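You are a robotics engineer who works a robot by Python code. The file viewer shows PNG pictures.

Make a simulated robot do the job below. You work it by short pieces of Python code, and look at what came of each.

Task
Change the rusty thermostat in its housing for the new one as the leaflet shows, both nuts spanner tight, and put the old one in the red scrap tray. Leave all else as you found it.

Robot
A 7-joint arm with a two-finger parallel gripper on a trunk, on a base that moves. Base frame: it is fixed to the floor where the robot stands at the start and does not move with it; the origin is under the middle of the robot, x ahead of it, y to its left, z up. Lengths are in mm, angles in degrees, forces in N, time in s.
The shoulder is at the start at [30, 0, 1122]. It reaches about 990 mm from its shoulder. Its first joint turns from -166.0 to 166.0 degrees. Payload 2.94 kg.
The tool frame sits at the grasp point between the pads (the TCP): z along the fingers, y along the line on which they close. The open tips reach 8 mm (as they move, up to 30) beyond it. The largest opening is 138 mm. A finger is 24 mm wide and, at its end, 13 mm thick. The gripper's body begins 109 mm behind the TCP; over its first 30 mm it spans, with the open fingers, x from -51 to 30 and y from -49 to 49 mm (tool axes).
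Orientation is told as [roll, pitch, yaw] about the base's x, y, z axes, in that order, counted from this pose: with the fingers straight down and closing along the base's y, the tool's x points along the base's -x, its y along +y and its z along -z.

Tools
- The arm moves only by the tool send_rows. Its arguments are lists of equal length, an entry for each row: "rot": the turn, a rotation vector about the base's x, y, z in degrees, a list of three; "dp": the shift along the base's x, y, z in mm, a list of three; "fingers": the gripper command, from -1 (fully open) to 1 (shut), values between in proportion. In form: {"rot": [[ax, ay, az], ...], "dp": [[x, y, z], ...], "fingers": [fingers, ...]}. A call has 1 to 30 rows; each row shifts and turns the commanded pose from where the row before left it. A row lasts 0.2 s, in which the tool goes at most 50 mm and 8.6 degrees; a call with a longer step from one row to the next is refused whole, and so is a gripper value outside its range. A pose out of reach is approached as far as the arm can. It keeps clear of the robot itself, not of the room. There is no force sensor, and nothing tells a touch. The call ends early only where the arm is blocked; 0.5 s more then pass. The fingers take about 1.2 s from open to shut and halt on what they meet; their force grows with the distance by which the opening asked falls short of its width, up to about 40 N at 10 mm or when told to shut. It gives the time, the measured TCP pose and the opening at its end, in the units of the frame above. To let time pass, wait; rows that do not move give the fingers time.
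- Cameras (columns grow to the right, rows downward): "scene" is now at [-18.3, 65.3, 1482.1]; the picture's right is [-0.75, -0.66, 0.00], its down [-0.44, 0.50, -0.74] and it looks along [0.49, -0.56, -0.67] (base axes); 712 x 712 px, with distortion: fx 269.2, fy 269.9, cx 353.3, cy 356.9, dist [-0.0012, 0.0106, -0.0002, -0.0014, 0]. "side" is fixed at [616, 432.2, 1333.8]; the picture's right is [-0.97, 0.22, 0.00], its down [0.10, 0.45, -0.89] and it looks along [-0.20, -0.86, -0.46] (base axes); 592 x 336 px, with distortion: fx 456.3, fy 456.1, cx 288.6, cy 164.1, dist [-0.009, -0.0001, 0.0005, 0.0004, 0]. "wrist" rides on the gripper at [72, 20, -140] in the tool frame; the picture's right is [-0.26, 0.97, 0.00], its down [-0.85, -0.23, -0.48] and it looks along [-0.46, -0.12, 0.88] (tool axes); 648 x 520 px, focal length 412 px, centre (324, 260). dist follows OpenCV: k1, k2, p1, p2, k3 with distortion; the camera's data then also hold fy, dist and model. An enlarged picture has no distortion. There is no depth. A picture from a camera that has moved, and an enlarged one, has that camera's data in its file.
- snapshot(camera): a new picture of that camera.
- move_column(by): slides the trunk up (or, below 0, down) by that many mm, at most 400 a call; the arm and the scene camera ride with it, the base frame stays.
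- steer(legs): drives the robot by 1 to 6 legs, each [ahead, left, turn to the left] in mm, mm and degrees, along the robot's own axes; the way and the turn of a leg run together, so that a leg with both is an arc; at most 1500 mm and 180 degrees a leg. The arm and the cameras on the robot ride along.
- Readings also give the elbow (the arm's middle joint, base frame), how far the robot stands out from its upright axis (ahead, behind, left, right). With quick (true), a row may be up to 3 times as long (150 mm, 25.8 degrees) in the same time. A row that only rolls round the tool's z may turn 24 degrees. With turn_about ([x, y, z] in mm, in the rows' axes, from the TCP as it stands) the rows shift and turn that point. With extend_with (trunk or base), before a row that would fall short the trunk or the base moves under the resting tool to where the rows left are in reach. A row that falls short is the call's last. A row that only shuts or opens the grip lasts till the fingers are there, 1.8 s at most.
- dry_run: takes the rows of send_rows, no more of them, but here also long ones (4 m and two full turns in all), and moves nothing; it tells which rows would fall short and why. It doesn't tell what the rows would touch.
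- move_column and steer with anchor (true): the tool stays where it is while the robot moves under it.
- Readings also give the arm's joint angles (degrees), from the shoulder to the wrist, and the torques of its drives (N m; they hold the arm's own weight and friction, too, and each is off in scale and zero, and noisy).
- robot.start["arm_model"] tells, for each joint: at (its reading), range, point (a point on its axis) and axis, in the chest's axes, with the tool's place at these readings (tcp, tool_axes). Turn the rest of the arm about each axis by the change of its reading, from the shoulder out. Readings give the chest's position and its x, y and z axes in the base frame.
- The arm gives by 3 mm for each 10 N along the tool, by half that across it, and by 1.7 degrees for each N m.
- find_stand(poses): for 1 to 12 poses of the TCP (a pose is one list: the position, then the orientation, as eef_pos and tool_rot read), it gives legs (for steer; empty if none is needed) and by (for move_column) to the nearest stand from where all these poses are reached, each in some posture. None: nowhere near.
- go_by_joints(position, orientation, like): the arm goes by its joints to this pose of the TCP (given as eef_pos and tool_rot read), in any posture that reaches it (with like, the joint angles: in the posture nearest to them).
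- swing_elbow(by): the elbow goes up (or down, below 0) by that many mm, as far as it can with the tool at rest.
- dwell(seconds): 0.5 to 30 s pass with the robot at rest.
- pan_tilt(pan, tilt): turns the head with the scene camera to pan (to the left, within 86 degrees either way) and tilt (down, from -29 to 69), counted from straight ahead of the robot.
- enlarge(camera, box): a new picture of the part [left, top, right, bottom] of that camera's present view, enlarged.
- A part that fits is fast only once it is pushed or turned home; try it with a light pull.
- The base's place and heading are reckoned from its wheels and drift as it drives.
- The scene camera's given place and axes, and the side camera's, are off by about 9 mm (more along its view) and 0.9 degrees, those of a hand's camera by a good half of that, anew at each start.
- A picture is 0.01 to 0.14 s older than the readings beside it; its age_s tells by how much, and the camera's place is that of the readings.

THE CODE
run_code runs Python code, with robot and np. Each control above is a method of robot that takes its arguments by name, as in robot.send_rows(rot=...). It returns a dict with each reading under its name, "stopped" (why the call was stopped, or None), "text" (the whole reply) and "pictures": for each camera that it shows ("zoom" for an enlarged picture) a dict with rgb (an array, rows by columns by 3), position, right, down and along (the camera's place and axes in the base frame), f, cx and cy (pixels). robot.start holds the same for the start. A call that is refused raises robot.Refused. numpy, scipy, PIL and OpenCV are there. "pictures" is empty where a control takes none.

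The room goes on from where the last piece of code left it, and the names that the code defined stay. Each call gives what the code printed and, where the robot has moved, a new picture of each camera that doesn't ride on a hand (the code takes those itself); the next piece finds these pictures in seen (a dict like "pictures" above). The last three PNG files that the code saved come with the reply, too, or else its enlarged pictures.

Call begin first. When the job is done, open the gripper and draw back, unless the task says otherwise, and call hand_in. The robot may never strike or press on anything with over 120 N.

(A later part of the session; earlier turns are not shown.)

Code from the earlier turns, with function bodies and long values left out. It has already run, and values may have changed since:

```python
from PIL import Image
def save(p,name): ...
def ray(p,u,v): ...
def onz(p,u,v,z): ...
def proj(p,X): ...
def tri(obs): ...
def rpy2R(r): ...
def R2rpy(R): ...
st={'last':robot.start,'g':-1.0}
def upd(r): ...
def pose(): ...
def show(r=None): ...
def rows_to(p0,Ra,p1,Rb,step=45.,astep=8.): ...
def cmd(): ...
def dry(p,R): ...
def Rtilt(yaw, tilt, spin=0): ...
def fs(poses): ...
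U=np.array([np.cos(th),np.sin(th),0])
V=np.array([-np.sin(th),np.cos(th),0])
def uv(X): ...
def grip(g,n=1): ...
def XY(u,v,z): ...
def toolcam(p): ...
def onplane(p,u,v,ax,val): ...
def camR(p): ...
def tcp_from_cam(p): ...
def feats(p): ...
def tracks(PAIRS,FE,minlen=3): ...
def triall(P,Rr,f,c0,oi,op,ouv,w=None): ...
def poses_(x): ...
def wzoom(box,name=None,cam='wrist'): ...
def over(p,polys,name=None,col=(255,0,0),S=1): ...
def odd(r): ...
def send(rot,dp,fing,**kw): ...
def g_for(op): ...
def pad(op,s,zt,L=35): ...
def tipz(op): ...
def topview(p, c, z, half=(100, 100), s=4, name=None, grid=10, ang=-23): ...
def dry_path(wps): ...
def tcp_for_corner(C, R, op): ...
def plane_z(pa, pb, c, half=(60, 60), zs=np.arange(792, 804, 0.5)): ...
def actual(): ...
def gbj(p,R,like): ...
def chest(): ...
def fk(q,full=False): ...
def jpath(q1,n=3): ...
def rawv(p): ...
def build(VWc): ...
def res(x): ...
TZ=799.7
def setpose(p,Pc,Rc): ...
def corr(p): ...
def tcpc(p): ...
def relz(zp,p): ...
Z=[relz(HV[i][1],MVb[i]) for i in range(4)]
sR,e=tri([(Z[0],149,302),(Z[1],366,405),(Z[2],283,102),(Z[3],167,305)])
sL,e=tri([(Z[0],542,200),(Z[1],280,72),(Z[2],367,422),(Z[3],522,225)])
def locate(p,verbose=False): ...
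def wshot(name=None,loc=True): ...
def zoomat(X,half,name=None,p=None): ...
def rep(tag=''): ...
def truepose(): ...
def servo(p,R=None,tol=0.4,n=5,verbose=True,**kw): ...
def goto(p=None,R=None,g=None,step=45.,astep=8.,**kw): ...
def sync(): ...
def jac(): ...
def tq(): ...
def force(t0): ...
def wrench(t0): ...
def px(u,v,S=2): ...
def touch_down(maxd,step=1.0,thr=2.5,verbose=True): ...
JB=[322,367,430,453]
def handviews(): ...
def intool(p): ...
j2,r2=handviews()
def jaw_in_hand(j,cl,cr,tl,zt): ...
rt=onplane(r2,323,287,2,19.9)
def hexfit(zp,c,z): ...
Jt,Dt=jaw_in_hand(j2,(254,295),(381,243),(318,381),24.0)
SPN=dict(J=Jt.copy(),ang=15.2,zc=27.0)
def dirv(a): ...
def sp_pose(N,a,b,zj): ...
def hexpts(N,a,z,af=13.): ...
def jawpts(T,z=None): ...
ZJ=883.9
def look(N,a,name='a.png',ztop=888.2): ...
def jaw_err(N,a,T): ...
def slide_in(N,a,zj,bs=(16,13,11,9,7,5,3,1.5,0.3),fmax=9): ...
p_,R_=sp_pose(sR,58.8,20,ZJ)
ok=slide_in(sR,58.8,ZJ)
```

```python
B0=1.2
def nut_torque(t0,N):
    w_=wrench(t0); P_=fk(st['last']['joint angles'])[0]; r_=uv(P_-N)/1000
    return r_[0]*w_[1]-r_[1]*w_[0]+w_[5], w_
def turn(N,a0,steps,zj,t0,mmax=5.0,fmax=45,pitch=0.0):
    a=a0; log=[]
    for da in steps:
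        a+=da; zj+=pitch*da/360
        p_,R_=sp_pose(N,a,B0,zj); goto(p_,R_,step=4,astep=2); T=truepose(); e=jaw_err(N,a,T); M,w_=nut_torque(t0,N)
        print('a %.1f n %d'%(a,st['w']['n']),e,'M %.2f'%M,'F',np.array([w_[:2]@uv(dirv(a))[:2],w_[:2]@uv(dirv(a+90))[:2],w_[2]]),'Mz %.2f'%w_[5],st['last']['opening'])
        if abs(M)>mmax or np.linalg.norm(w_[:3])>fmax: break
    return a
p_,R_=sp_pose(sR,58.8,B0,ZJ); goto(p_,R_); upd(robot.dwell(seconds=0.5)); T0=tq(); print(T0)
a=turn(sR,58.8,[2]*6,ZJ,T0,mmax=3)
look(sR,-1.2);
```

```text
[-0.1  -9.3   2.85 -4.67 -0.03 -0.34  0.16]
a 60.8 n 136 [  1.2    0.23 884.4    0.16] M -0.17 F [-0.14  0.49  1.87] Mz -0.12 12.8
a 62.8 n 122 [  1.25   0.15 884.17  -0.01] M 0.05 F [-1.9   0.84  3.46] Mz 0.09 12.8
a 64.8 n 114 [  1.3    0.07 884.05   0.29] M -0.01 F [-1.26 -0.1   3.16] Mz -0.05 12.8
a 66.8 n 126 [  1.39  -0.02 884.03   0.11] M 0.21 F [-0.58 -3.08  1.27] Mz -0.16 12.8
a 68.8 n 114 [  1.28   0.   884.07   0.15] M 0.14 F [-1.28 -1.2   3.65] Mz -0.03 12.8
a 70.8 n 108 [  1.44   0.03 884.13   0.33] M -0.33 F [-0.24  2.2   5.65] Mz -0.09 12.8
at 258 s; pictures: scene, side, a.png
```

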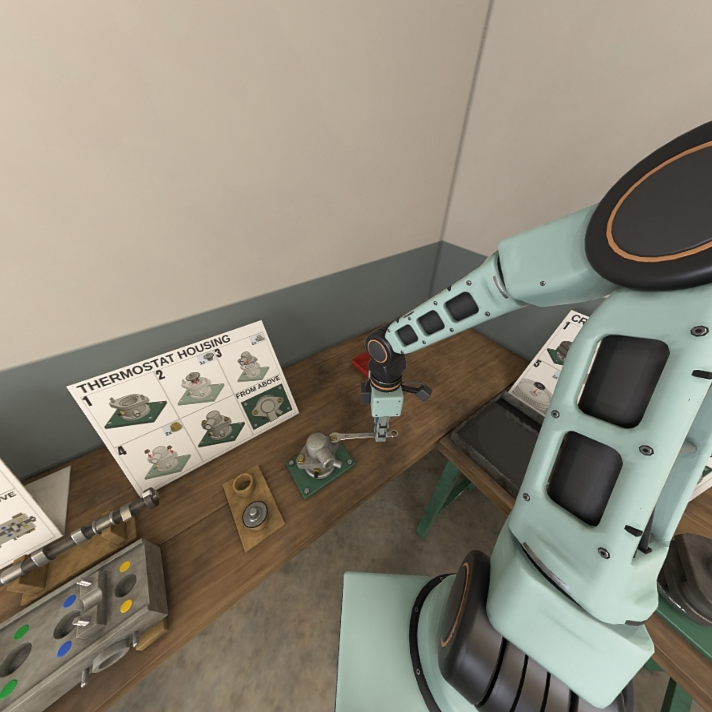

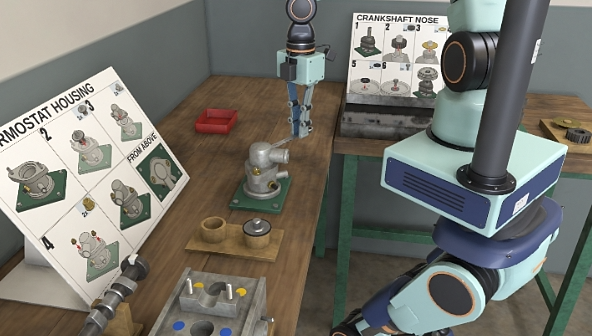

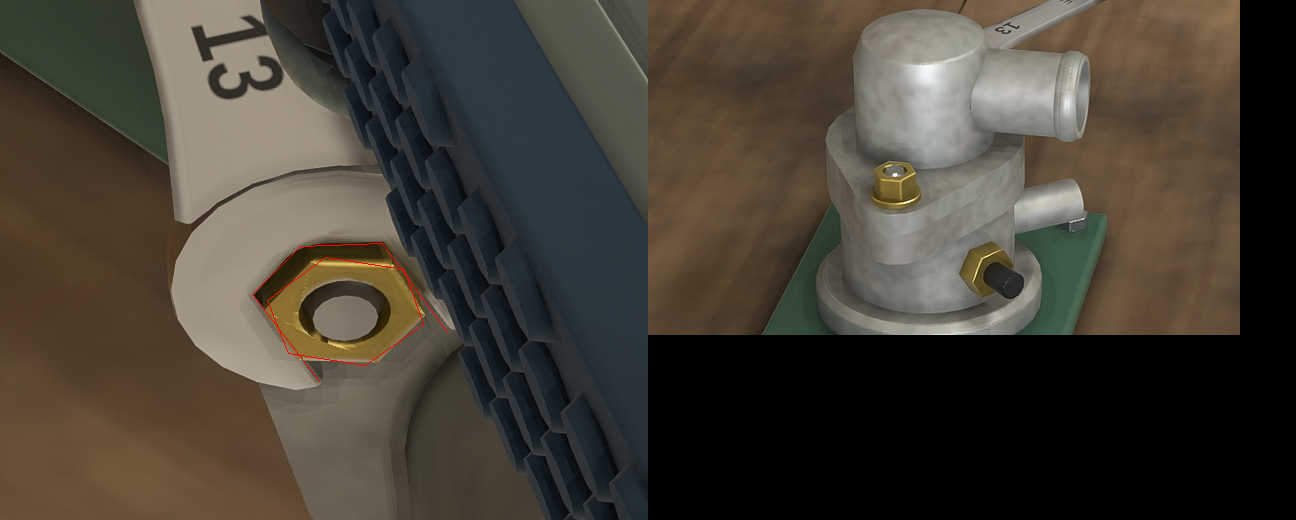

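```python
LOG=[]
def upd(r):
    if 'eef_pos' in r:
        if 'joint torques' in r: LOG.append((r['t'],np.array(r['joint angles']),np.array(r['joint torques']),np.array(st['last']['joint angles']),st.get('tag','')))
        st['last']=r
    return r
st['tag']='turnR'
a=turn(sR,a,[3]*6,ZJ,T0,mmax=3)
for l in LOG: print(l[2]-T0)
look(sR,a-60-5);
```

```text
a 73.8 n 118 [  1.4   -0.01 884.23   0.27] M -0.00 F [ 1.92 -0.76  1.32] Mz -0.04 12.8
a 76.8 n 131 [  1.42  -0.08 884.57   0.15] M -0.06 F [-0.73  0.8   8.23] Mz 0.01 12.8
a 79.8 n 135 [  1.32  -0.07 884.36   0.23] M -0.84 F [0.49 6.25 6.99] Mz -0.12 12.8
a 82.8 n 129 [  1.45   0.07 884.42   0.48] M -0.51 F [1.43 2.42 5.91] Mz -0.20 12.8
a 85.8 n 111 [  1.27   0.01 883.98   0.28] M -0.69 F [1.12 3.72 6.2 ] Mz -0.23 12.8
a 88.8 n 103 [  1.5   -0.19 884.41   0.31] M -0.74 F [3.19 4.15 6.6 ] Mz -0.19 12.8
[-0.85 -1.02  0.71 -0.66 -0.16 -0.31  0.03]
[ 0.3  -2.19  1.05 -1.87  0.13 -0.37 -0.01]
[ 0.45 -2.79  0.76 -0.44 -0.18 -0.35  0.11]
[ 0.   -2.13  1.39 -1.22 -0.1  -0.62  0.2 ]
[ 0.3  -2.79  0.94 -1.1  -0.35 -0.43  0.23]
[-0.54 -3.08  1.66 -0.83 -0.06 -0.83  0.17]
at 263 s; pictures: scene, side, a.png
```

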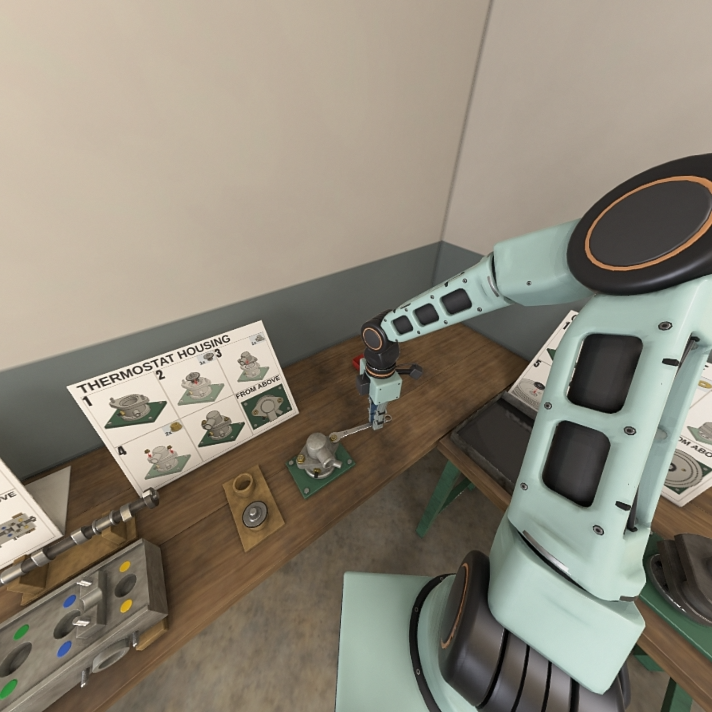

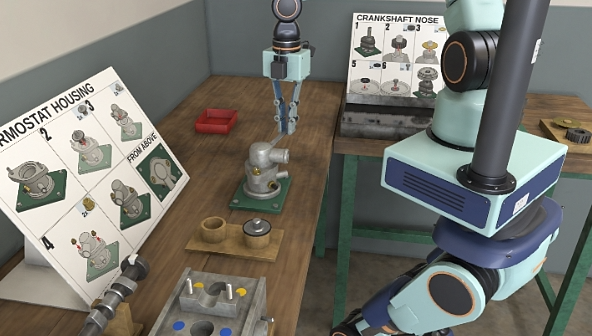

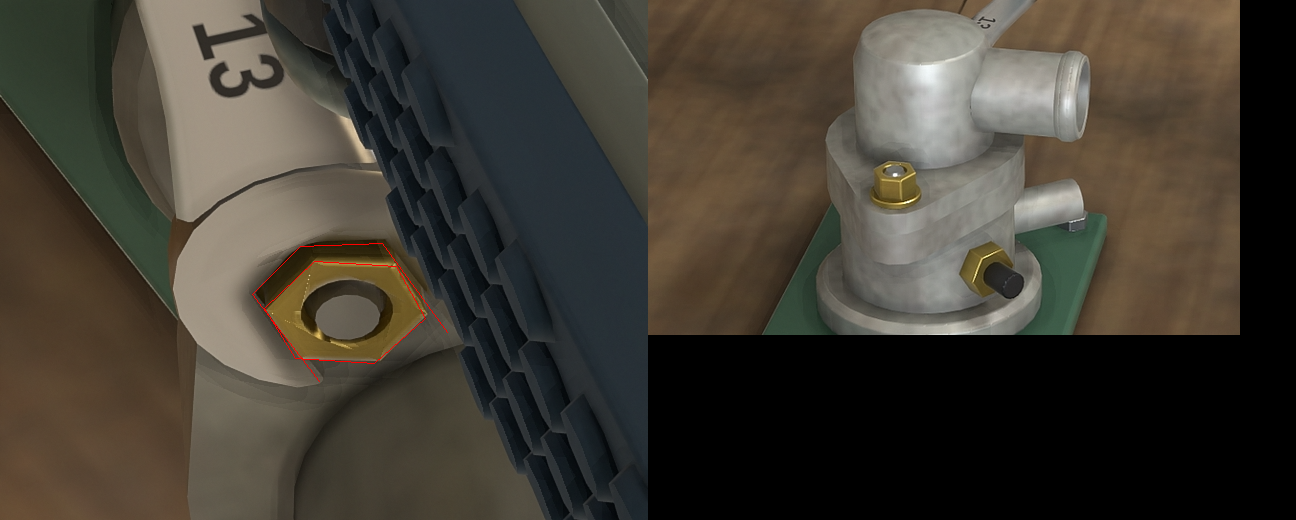

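```python
a=turn(sR,a,[5]*13,ZJ+0.1,T0,mmax=4,pitch=1.25)
look(sR,a-60-5,'a.png')
aR=a-4
p_,R_=sp_pose(sR,aR,B0,ZJ+0.4); goto(p_,R_,step=4,astep=2)
st['tag']='free'
p_,R_=sp_pose(sR,aR,22,ZJ+0.4); goto(p_,R_,step=3)
look(sR,a-60-5,'b.png'); show()
```

```text
a 93.8 n 111 [  1.5   -0.07 884.22   0.33] M -0.98 F [4.08 5.54 8.41] Mz -0.24 12.8
a 98.8 n 90 [  1.48  -0.04 884.12   0.33] M -0.91 F [3.13 6.21 9.53] Mz -0.12 12.8
a 103.8 n 91 [  1.51  -0.21 884.3    0.5 ] M -0.89 F [ 5.38  4.97 10.62] Mz -0.18 12.8
a 108.8 n 108 [  1.72  -0.42 884.91   0.4 ] M -1.33 F [ 8.05  8.39 12.54] Mz -0.16 12.8
a 113.8 n 88 [  1.52  -0.13 884.74   0.41] M -1.38 F [10.13  7.79 12.49] Mz -0.22 12.8
a 118.8 n 65 [  1.4   -0.26 884.9    0.26] M -1.42 F [ 9.7   9.38 12.35] Mz -0.10 12.8
a 123.8 n 69 [  1.72  -0.15 884.52   0.48] M -1.38 F [11.22  7.56 12.59] Mz -0.22 12.8
a 128.8 n 57 [  2.11  -0.13 884.85   0.34] M -0.68 F [ 9.03  2.22 13.21] Mz -0.18 12.8
a 133.8 n 63 [  1.94  -0.1  884.6    0.46] M -1.23 F [12.96  6.13 13.5 ] Mz -0.18 12.8
a 138.8 n 48 [  2.42  -0.27 884.68   0.32] M -0.90 F [13.17  3.85 13.06] Mz -0.10 12.8
a 143.8 n 39 [  2.18  -0.12 884.56   0.51] M -0.97 F [14.13  4.51 16.54] Mz -0.08 12.8
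a 148.8 n 37 [  2.21  -0.33 884.07   0.35] M -1.03 F [16.08  4.11 14.35] Mz -0.13 12.8
a 153.8 n 30 [  2.8   -0.44 883.8    0.25] M -0.98 F [18.28  4.1  15.81] Mz -0.02 12.8
t 278.7 pos [512.2, -601.3, 910.0] rot [-0.2, -0.1, 111.7] open 12.8 q [16.2, 54.7, 61.4, 94.5, -52.6, 64.0, -114.1] stop None
at 279 s; pictures: scene, side, a.png, b.png
```

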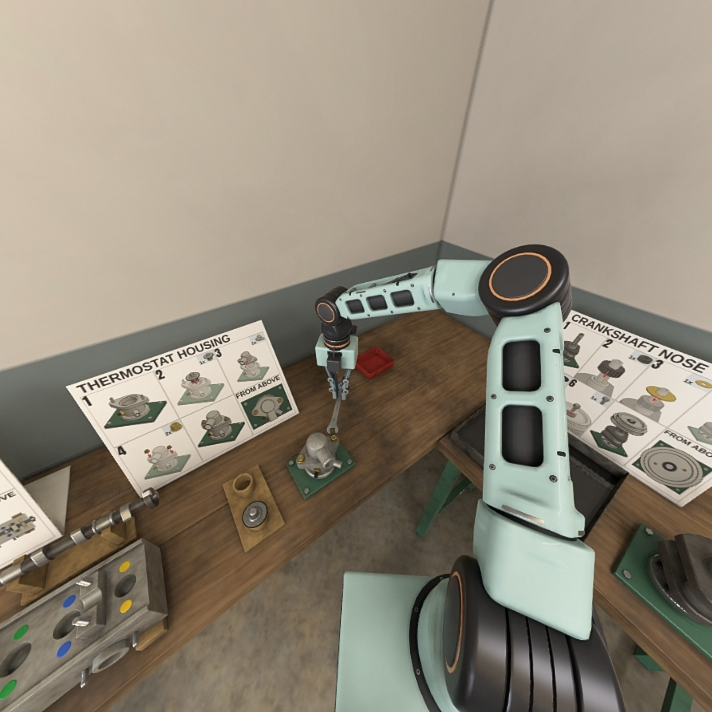

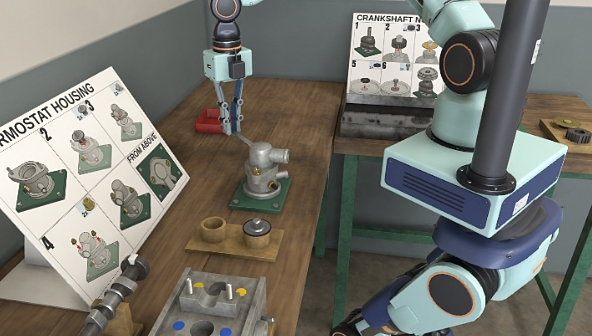

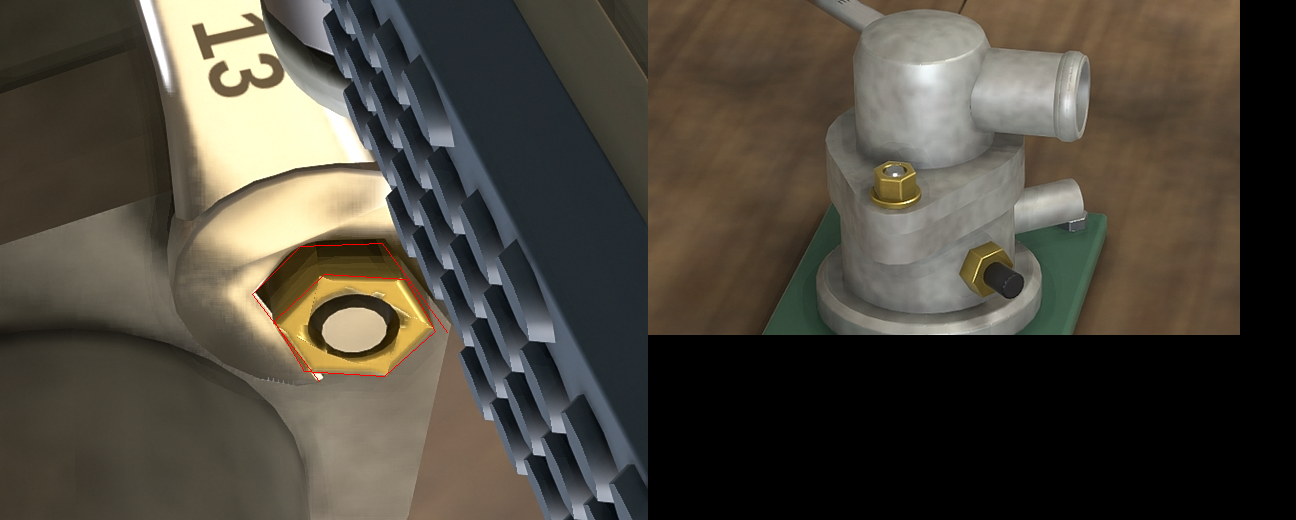

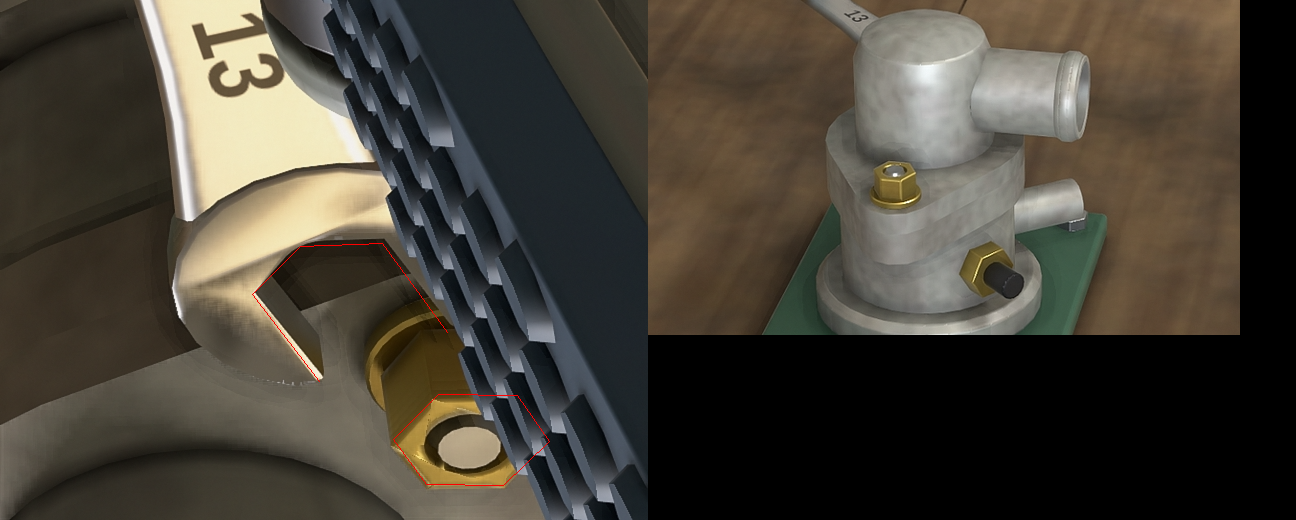

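```python
nutR_ang=88.8
def yawgo(p,yaw,maxd=80,**kw):
    # upright move by the given (unwrapped) yaw path
    p0,Ra=cmd(); y0=st.get('yaw'); yc=np.degrees(np.arctan2(-Ra[1,0],-Ra[0,0]))
    if y0 is None or abs((y0-yc+180)%360-180)>3:
        # unwrap from the joint 7 reading
        q=st['last']['joint angles']; est=-62.4-q[0]-q[6]; y0=yc+360*round((est-yc)/360)
    n=max(1,int(np.ceil(abs(yaw-y0)/maxd)))
    for k in range(1,n+1):
        goto(p0+(np.array(p)-p0)*k/n,Rtilt(y0+(yaw-y0)*k/n,0),**kw)
    st['yaw']=yaw
goto(cmd()[0]*[1,1,0]+[0,0,980],step=20)
st['yaw']=111.6
yawgo(XY(620,-400,980),-100,maxd=40); show()
p_,R_=sp_pose(sL,-121.2,24,ZJ); print(uv(p_),R2rpy(R_),dry(p_+[0,0,70],R_))
yawgo(XY(640,-200,980),-130,maxd=15); yawgo(p_+[0,0,70],R2rpy(R_)[2],maxd=15); show()
goto(p_+[0,0,40],R_);
servo(p_+[0,0,15],R_); show()
look(sL,-1.2); wshot('b.png');
```

```text
t 288.7 pos [414.7, -612.0, 979.5] rot [0.2, -0.1, -99.6] open 12.8 q [2.3, 23.7, 21.8, 106.0, -10.8, 52.3, 61.5] stop None
[697.33 -70.42 910.9 ] [   0.     0.  -159.4] every row is in reach
t 292.6 pos [616.7, -336.6, 977.5] rot [0.1, -0.1, -159.1] open 12.8 q [-43.2, 31.1, 16.7, 93.5, -10.4, 56.8, 159.9] stop None
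servo 5 n 82 err [ 0.05 -1.09 -0.16] [ 0.08 -0.06 -0.28]
t 296.7 pos [613.8, -338.7, 924.6] rot [-0.2, 0.1, -159.7] open 12.8 q [-42.9, 35.5, 16.4, 96.4, -12.3, 49.9, 161.4] stop None
at 297 s; pictures: scene, side, a.png, b.png
```

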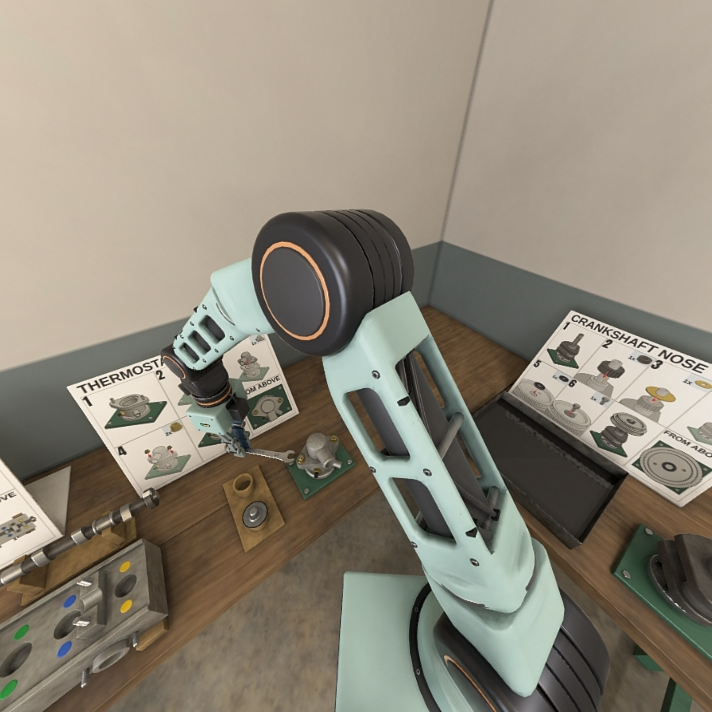

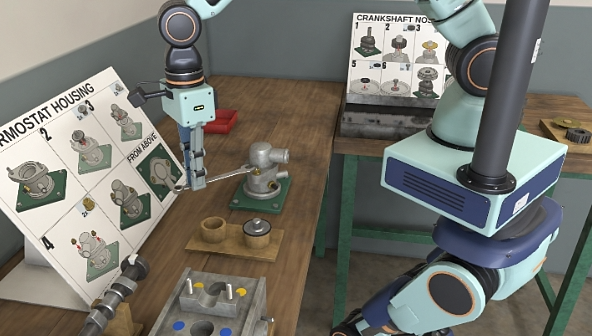

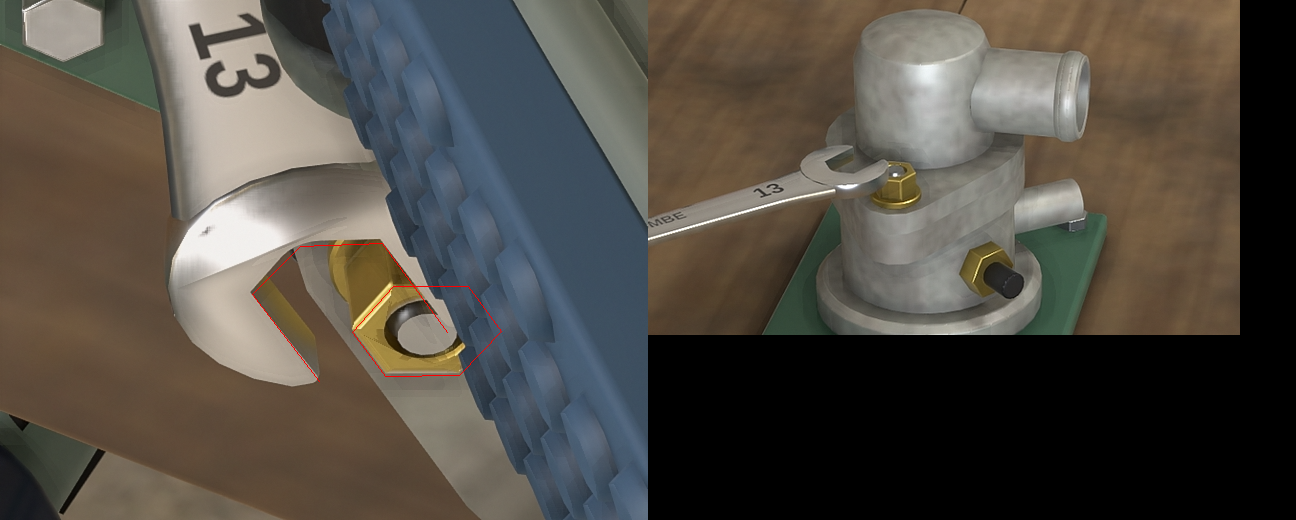

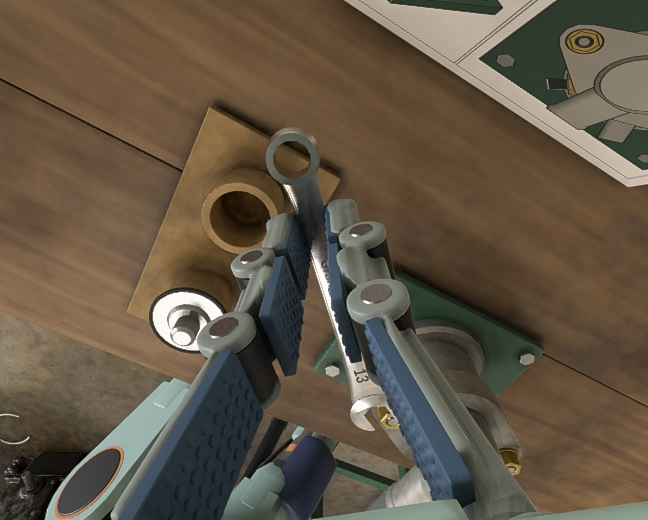

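```python
p_,R_=sp_pose(sL,-121.2,20,ZJ); servo(p_,R_,step=5,tol=0.4)
ok=slide_in(sL,-121.2,ZJ,bs=(16,13,11,9,7,5,3,1.5,0.8)); print(ok)
look(sL,-1.2,'a.png')
if ok:
    upd(robot.dwell(seconds=0.5)); T0=tq(); st['tag']='turnL'; n_=len(LOG)
    a=turn(sL,-121.2,[1,1,1]+[0.5]*14,ZJ,T0,mmax=4)
    for l in LOG[n_:]: print(l[2]-T0)
    look(sL,-1.2,'b.png')
```

```text
servo 2 n 61 err [ 0.13  0.31 -0.25] [0.08 0.03 0.18]
16 n 57 [ 15.94   0.32 883.32   0.21] F along,lat,z [ 0.89 -0.07 -0.23]
13 n 65 [ 11.22   0.34 883.58   0.24] F along,lat,z [-0.21 -0.47  0.17]
11 n 70 [ 10.48   0.12 884.29   0.31] F along,lat,z [-0.24  0.37 -1.99]
9 n 67 [  8.95   0.2  884.66   0.22] F along,lat,z [-0.04 -0.18 -0.71]
7 n 63 [  6.51   0.22 883.59   0.31] F along,lat,z [-0.03 -0.4  -0.33]
5 n 61 [  4.64   0.24 883.92   0.34] F along,lat,z [-0.07 -0.44 -0.51]
3 n 66 [  2.75   0.59 883.51   0.04] F along,lat,z [ 0.13 -1.16 -1.29]
1.5 n 65 [  1.63   0.44 883.45   0.02] F along,lat,z [-0.15 -0.67 -0.85]
0.8 n 72 [  0.9    0.05 883.13  -0.1 ] F along,lat,z [ 0.36 -0.44 -1.08]
True
a -120.2 n 69 [  1.     0.2  883.53  -0.01] M 0.17 F [ 2.31 -1.06  0.81] Mz 0.11 12.8
a -119.2 n 63 [  0.88   0.33 883.16   0.01] M 0.23 F [ 2.38 -1.73  0.8 ] Mz 0.10 12.8
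a -118.2 n 61 [  0.94   0.33 883.51  -0.15] M 0.20 F [-0.77 -1.38 -1.26] Mz 0.02 12.8
a -117.7 n 69 [  0.9    0.35 883.57  -0.01] M 0.18 F [ 0.28 -1.42  2.45] Mz 0.02 12.8
a -117.2 n 71 [  1.     0.29 883.58  -0.07] M 0.30 F [ 1.03 -1.85  0.85] Mz 0.12 12.8
a -116.7 n 71 [  0.91   0.26 883.12  -0.13] M 0.24 F [-1.26 -0.03  0.54] Mz 0.21 12.8
a -116.2 n 67 [  1.17   0.33 883.09  -0.21] M 0.12 F [1.4  0.08 0.71] Mz 0.16 12.8
a -115.7 n 68 [  0.96   0.32 883.33  -0.08] M 0.14 F [ 0.88 -2.4  -0.13] Mz -0.11 12.8
a -115.2 n 69 [  1.11   0.2  884.45  -0.08] M 0.26 F [ 3.24 -1.42  2.58] Mz 0.18 12.8
a -114.7 n 67 [  0.7    0.7  883.13  -0.25] M 0.40 F [ 1.96 -3.88  1.9 ] Mz 0.01 12.8
a -114.2 n 74 [  0.96   0.42 883.62  -0.15] M 0.45 F [ 2.07 -4.34  2.44] Mz 0.01 12.8
a -113.7 n 73 [  0.91   0.36 883.38   0.04] M 0.29 F [ 0.85 -2.24  0.69] Mz 0.06 12.8
a -113.2 n 78 [  1.39  -0.06 884.35   0.12] M 0.04 F [1.06 0.7  1.96] Mz 0.15 12.8
a -112.7 n 62 [  0.89   0.61 883.6   -0.  ] M 0.36 F [ 2.54 -3.23  0.66] Mz 0.06 12.8
a -112.2 n 69 [  0.8    0.31 883.78   0.24] M 0.10 F [ 1.71 -1.06  0.66] Mz 0.02 12.8
a -111.7 n 71 [  1.08   0.39 883.6   -0.24] M 0.00 F [-0.01 -0.53 -0.46] Mz -0.06 12.8
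a -111.2 n 62 [  0.97   0.51 883.35  -0.06] M 0.34 F [ 3.   -3.75  2.27] Mz -0.00 12.8
[ 0.54 -0.57  0.17  0.11  0.   -0.2  -0.1 ]
[ 0.27 -0.61  0.16  0.28  0.01 -0.16 -0.09]
[-0.93  0.67  0.37  0.66  0.13  0.12 -0.03]
[-0.16 -0.69  1.05 -0.02  0.43  0.24 -0.01]
[-0.2  -0.38  0.68  0.29  0.1  -0.02 -0.11]
[-0.56 -0.02  0.95 -0.21  0.15 -0.02 -0.2 ]
[ 0.79  0.3   0.26  0.45 -0.04  0.46 -0.14]
[-0.34  0.35  0.04  1.1  -0.03  0.55  0.11]
[ 1.02 -0.72  0.16  0.5  -0.2   0.54 -0.16]
[-0.41 -0.56  0.48  1.1  -0.04  0.64 -0.01]
[-0.48 -0.84  0.68  1.03  0.03  0.59 -0.01]
[-0.46  0.14  0.26  1.01  0.04  0.64 -0.06]
[ 0.84 -0.19  0.15  0.04 -0.08  0.57 -0.13]
[-0.24 -0.31 -0.34  1.19 -0.2   0.48 -0.07]
[0.74 0.54 0.38 0.91 0.2  0.65 0.  ]
[-0.23  0.73 -0.31  0.89  0.    0.7   0.05]
[ 0.33 -0.54  0.47  1.12  0.21  0.61  0.02]
at 312 s; pictures: scene, side, a.png, b.png
```

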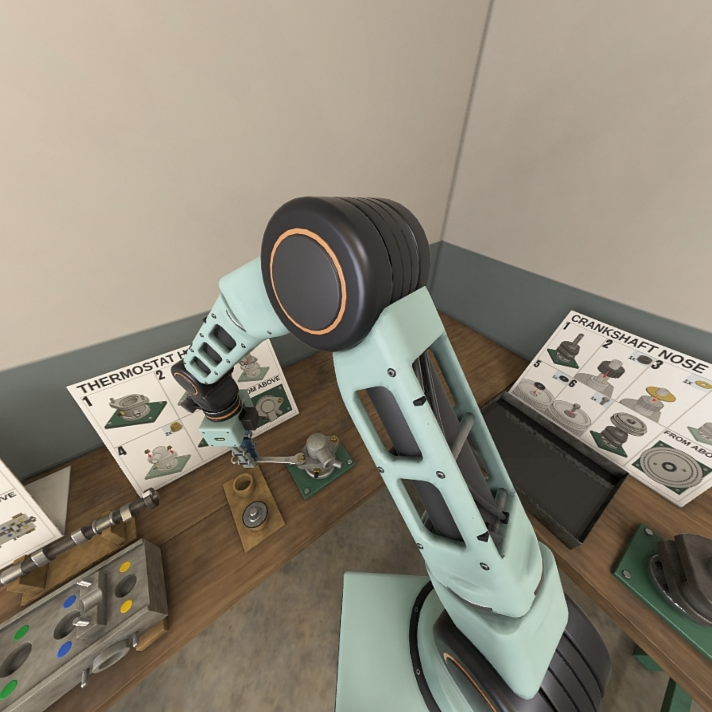

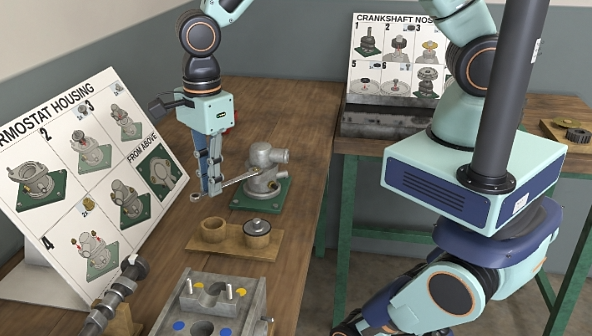

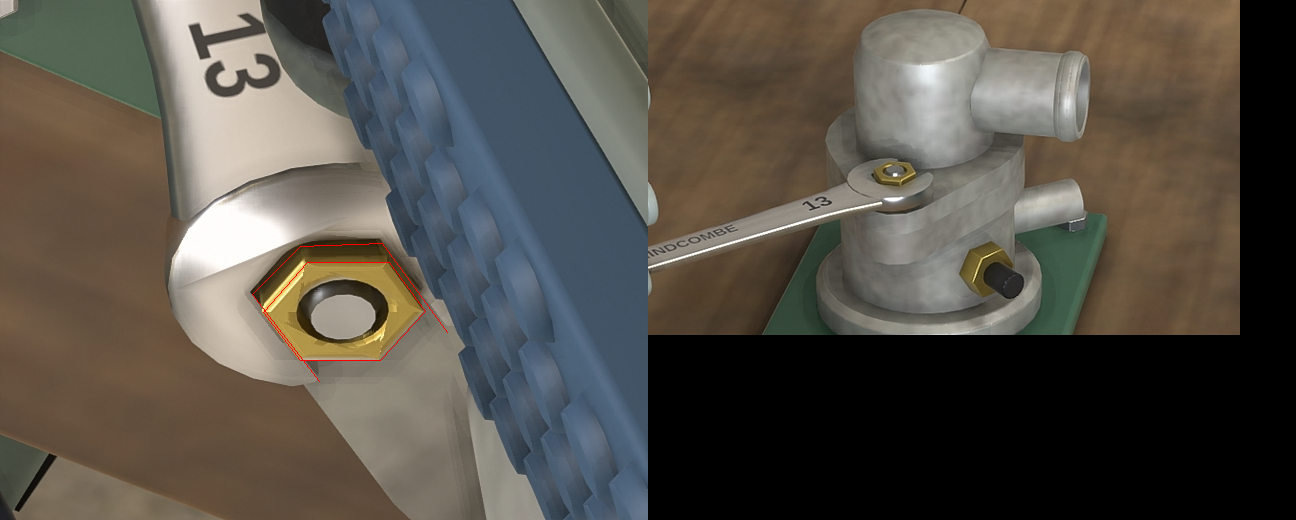

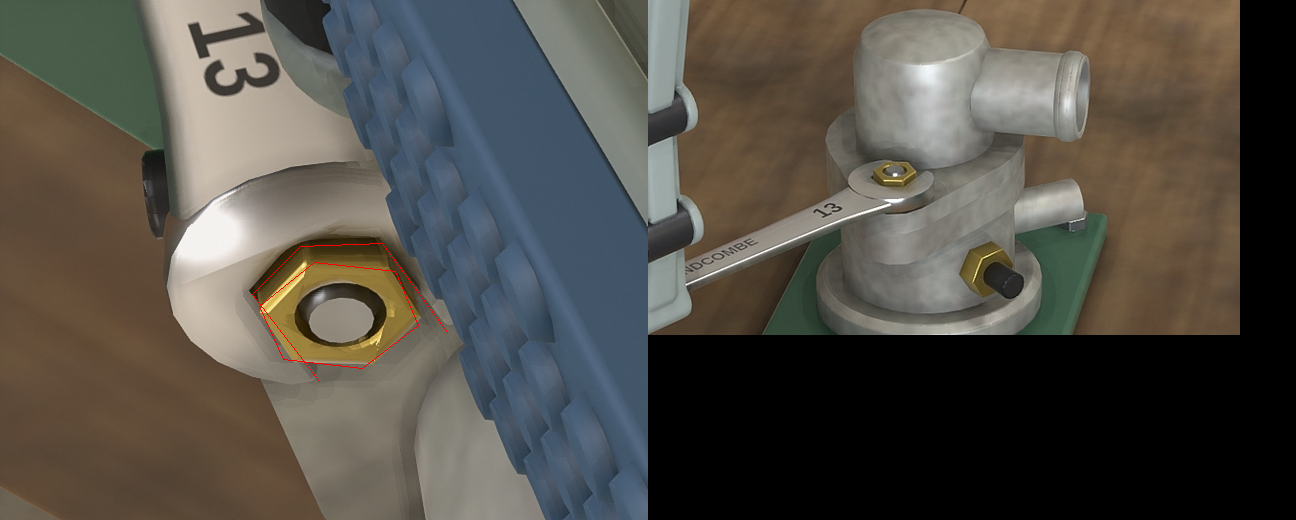

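```python
a=turn(sL,a,[5]*17,ZJ+0.1,T0,mmax=4,pitch=1.25)
look(sL,a-5,'a.png')
aL=a-3
p_,R_=sp_pose(sL,aL,B0,ZJ+0.4); goto(p_,R_,step=4,astep=2)
st['tag']='free'
p_,R_=sp_pose(sL,aL,22,ZJ+0.4); goto(p_,R_,step=3)
look(sL,a-5,'b.png'); show(); nutL_ang=a-5
goto(cmd()[0]*[1,1,0]+[0,0,985],step=20); st['yaw']=R2rpy(cmd()[1])[2]
```

```text
a -106.2 n 69 [  1.01   0.52 883.85   0.16] M -0.06 F [-2.28  0.35 -1.47] Mz -0.08 12.8
a -101.2 n 54 [  0.96   0.35 884.17   0.19] M 0.06 F [-1.73 -0.32 -0.53] Mz -0.02 12.8
a -96.2 n 45 [  1.24   0.18 884.09   0.22] M -0.16 F [-0.47  1.85 -2.47] Mz 0.04 12.8
a -91.2 n 50 [  1.64   0.5  884.55   0.05] M -0.10 F [-3.14  1.76 -3.83] Mz 0.02 12.8
a -86.2 n 46 [  1.19   0.39 884.1    0.2 ] M -0.25 F [-1.21  2.58 -1.79] Mz 0.01 12.8
a -81.2 n 55 [  1.73   0.21 884.78   0.32] M -0.02 F [-0.26 -0.75 -2.21] Mz -0.11 12.8
a -76.2 n 60 [  1.39   0.5  884.71   0.11] M -0.33 F [-0.68  3.37 -6.54] Mz 0.04 12.8
a -71.2 n 43 [  1.     0.19 884.24   0.21] M -0.09 F [ 1.4   0.59 -5.98] Mz 0.01 12.8
a -66.2 n 51 [  1.61   0.24 884.66   0.38] M -0.31 F [-0.56  2.54 -7.93] Mz -0.04 12.8
a -61.2 n 39 [  1.29   0.24 884.74   0.38] M -0.68 F [-0.89  5.46 -8.64] Mz -0.08 12.8
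a -56.2 n 29 [  1.51   0.17 884.52   0.35] M -0.55 F [ 0.62  4.28 -8.26] Mz -0.04 12.8
a -51.2 n 35 [  1.52   0.13 884.59   0.41] M -0.83 F [  0.91   6.33 -12.61] Mz -0.08 12.8
a -46.2 n 29 [  2.04   0.21 885.27   0.38] M -1.12 F [  1.14   7.71 -14.82] Mz -0.21 12.8
a -41.2 n 23 [  1.79   0.44 884.83   0.36] M -1.06 F [  1.24   8.49 -15.66] Mz -0.05 12.8
a -36.2 n 30 [  1.19   0.33 884.19   0.24] M -1.04 F [  3.91   7.44 -16.83] Mz -0.08 12.8
a -31.2 n 39 [  1.71   0.12 884.69   0.18] M -1.33 F [  5.75   9.33 -21.62] Mz -0.11 12.8
a -26.2 n 44 [  1.78   0.35 884.55   0.3 ] M -0.87 F [  5.2    4.63 -20.23] Mz -0.19 12.8
t 331.4 pos [425.5, -272.1, 909.3] rot [0.0, -0.1, -67.2] open 12.8 q [-22.8, 17.8, 43.2, 135.6, -22.9, 33.3, 88.6] stop None
at 333 s; pictures: scene, side, a.png, b.png
```

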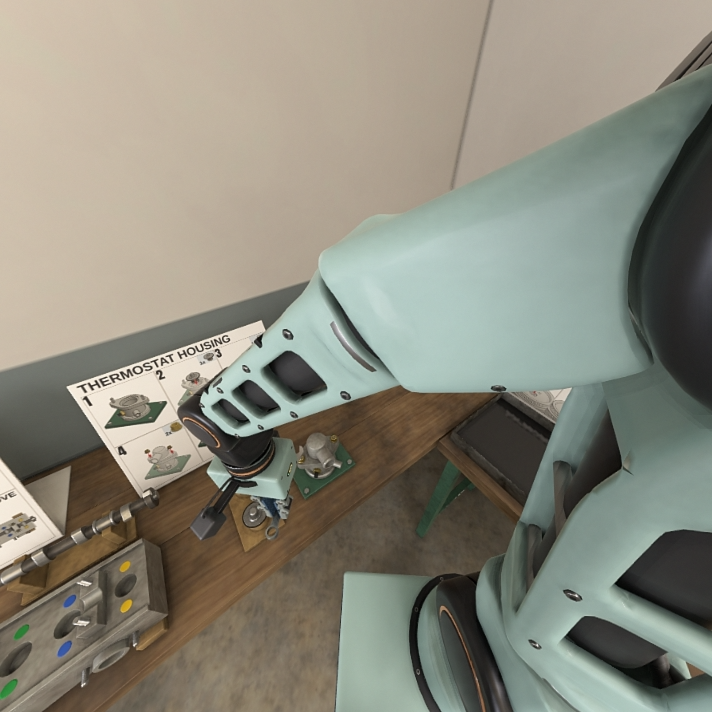

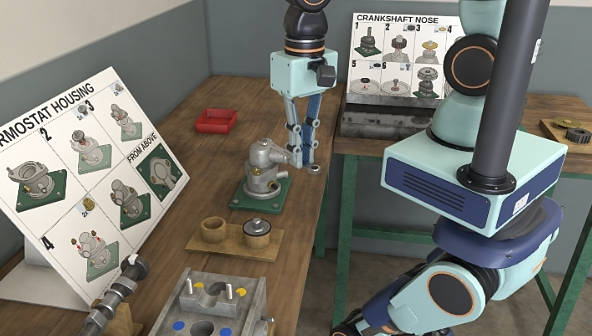

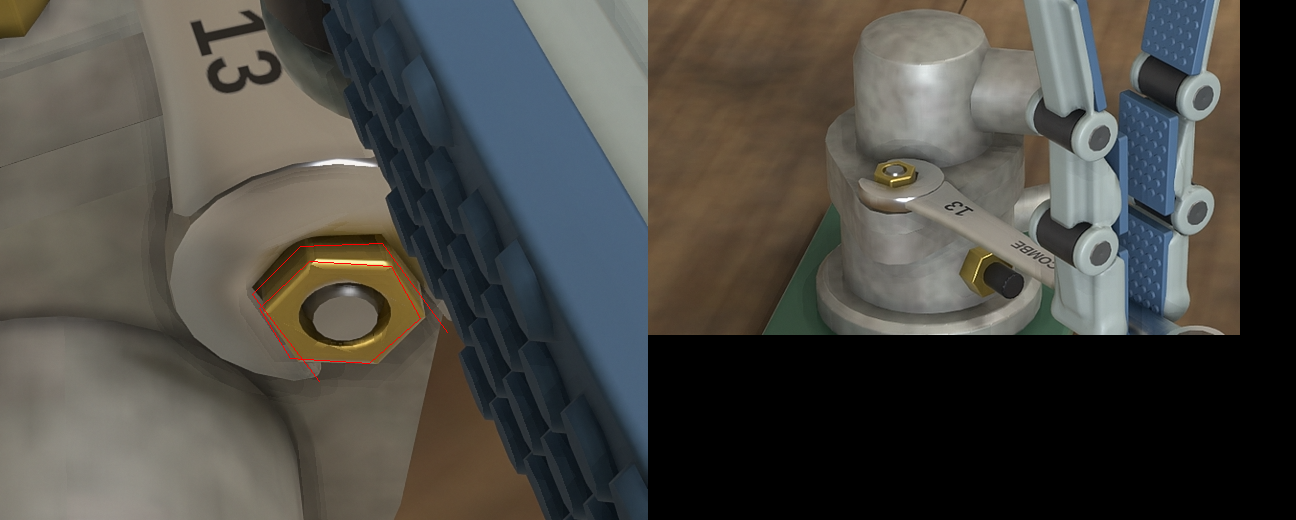

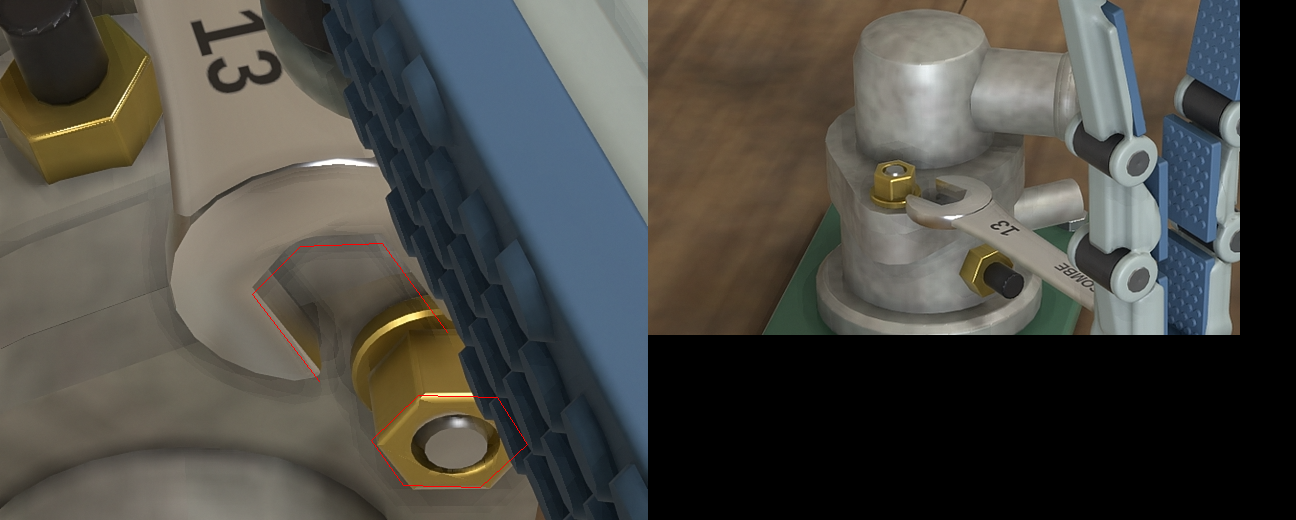

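```python
yawgo(XY(600,-400,985),0,maxd=40); yawgo(XY(560,-580,900),67,maxd=40); show()
goto(XY(560,-580,TZ+29.5+8),step=15); upd(robot.dwell(seconds=0.5))
goto(cmd()[0]-[0,0,2]); f=touch_down(12,thr=2.0); print(f)
goto(cmd()[0]+[0,0,1.3])
for o in (12,16): grip(g_for(o))
goto(cmd()[0]+[0,0,1.2]); grip(g_for(28)); p=wshot('a.png'); SP_REST=p['T']
goto(cmd()[0]+[0,0,60],step=15); show()
```

```text
t 338.7 pos [286.9, -753.2, 898.2] rot [0.1, 0.3, 67.3] open 12.8 q [39.4, 46.8, 47.2, 97.6, -41.3, 54.5, -105.8] stop None
834.2 833.6 [-0.09  0.52  0.47] | 833.2 831.9 [-0.09  0.21  0.44] | 832.2 831.6 [-0.56  0.87  2.01] | 831.2 831.8 [-0.3   0.3   1.26] | 830.2 828.7 [-0.28  0.54  0.51] | 829.2 828.3 [-0.43  0.66 -0.34] | 828.2 828.2 [ 0.17  0.04 -3.57] | 
[ 0.17  0.04 -3.57]
t 349.1 pos [288.5, -753.9, 889.1] rot [0.2, 0.0, 67.3] open 28.1 q [38.9, 48.0, 46.8, 97.1, -41.9, 54.2, -105.4] stop None
at 349 s; pictures: scene, side, a.png
```

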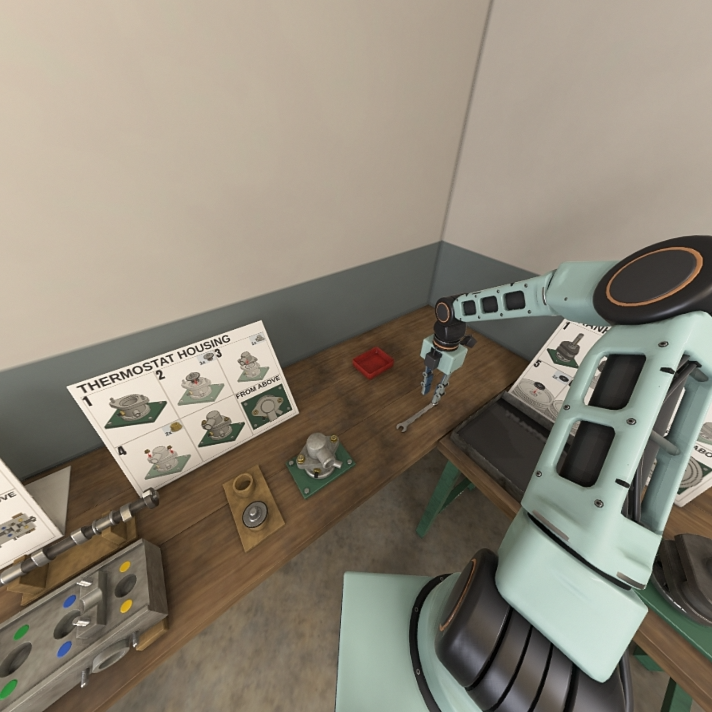

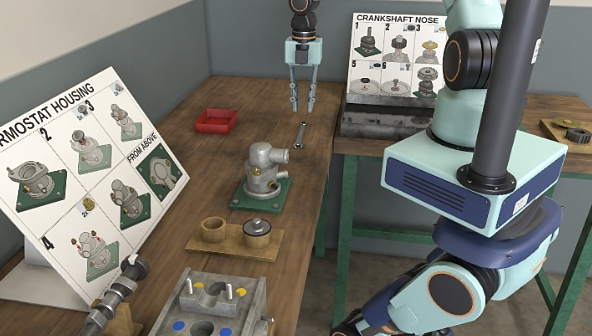

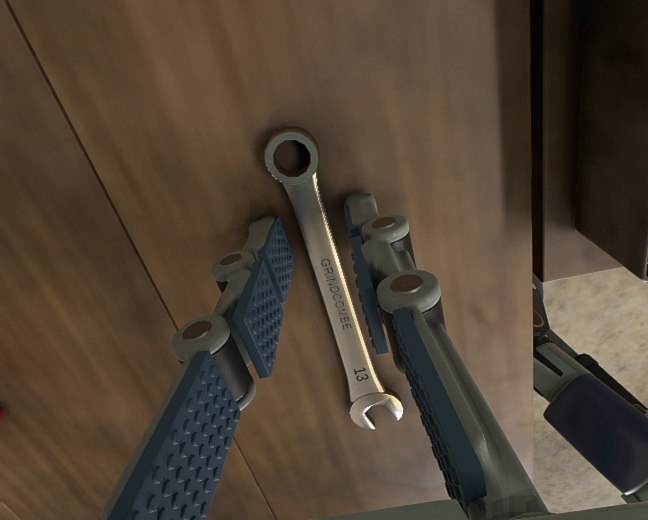

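```python
XO=3.0
def nut_pose(N,h,ztip):
    R=Rtilt(h-23,0); p=np.array(N,float)+XO*R[:,0]; p[2]=ztip+29.3; return p,R
NB=[258,192,366,278]
def nlook(N,a,ztop,name='a.png',p=None):
    p=p or wshot(); z=setpose(wzoom(NB),p['position'],camR(p))
    A=over(z,[hexpts(N,a,ztop)])
    sd=robot.enlarge(camera='side',box=[215,140,314,196])['pictures']['zoom']['rgb']
    H=np.zeros((520,648+592,3),np.uint8); H[:,:648]=A; H[:sd.shape[0],648:]=sd
    if name: Image.fromarray(H).save(name)
    return H,z
goto(cmd()[0]*[1,1,0]+[0,0,975],g=g_for(20))
p_,R_=nut_pose(sR,88.8,881.5)
yawgo(p_*[1,1,0]+[0,0,975],88.8-23); r=upd(robot.swing_elbow(by=200)); show(); 
servo(p_+[0,0,14],R_,step=15); nlook(sR,88.8,888.6,'a.png')
servo(p_,R_,step=4,n=2); nlook(sR,88.8,888.6,'b.png'); show(); wshot('c.png');
```

```text
t 352.9 pos [447.7, -482.9, 972.0] rot [0.0, -0.4, 66.3] open 19.7 q [4.0, 19.9, 40.7, 117.7, -16.9, 48.2, -82.3] stop None
servo 1 n 129 err [0.28 0.08 0.23] [-0.04  0.22 -0.14]
servo 2 n 84 err [0.71 0.39 1.08] [ 0.23 -0.13 -0.12]
t 356.8 pos [449.3, -481.2, 910.4] rot [-0.1, -0.3, 65.7] open 19.8 q [-0.8, 26.9, 35.9, 120.2, -23.9, 40.0, -75.8] stop None
at 357 s; pictures: scene, side, a.png, b.png, c.png
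```

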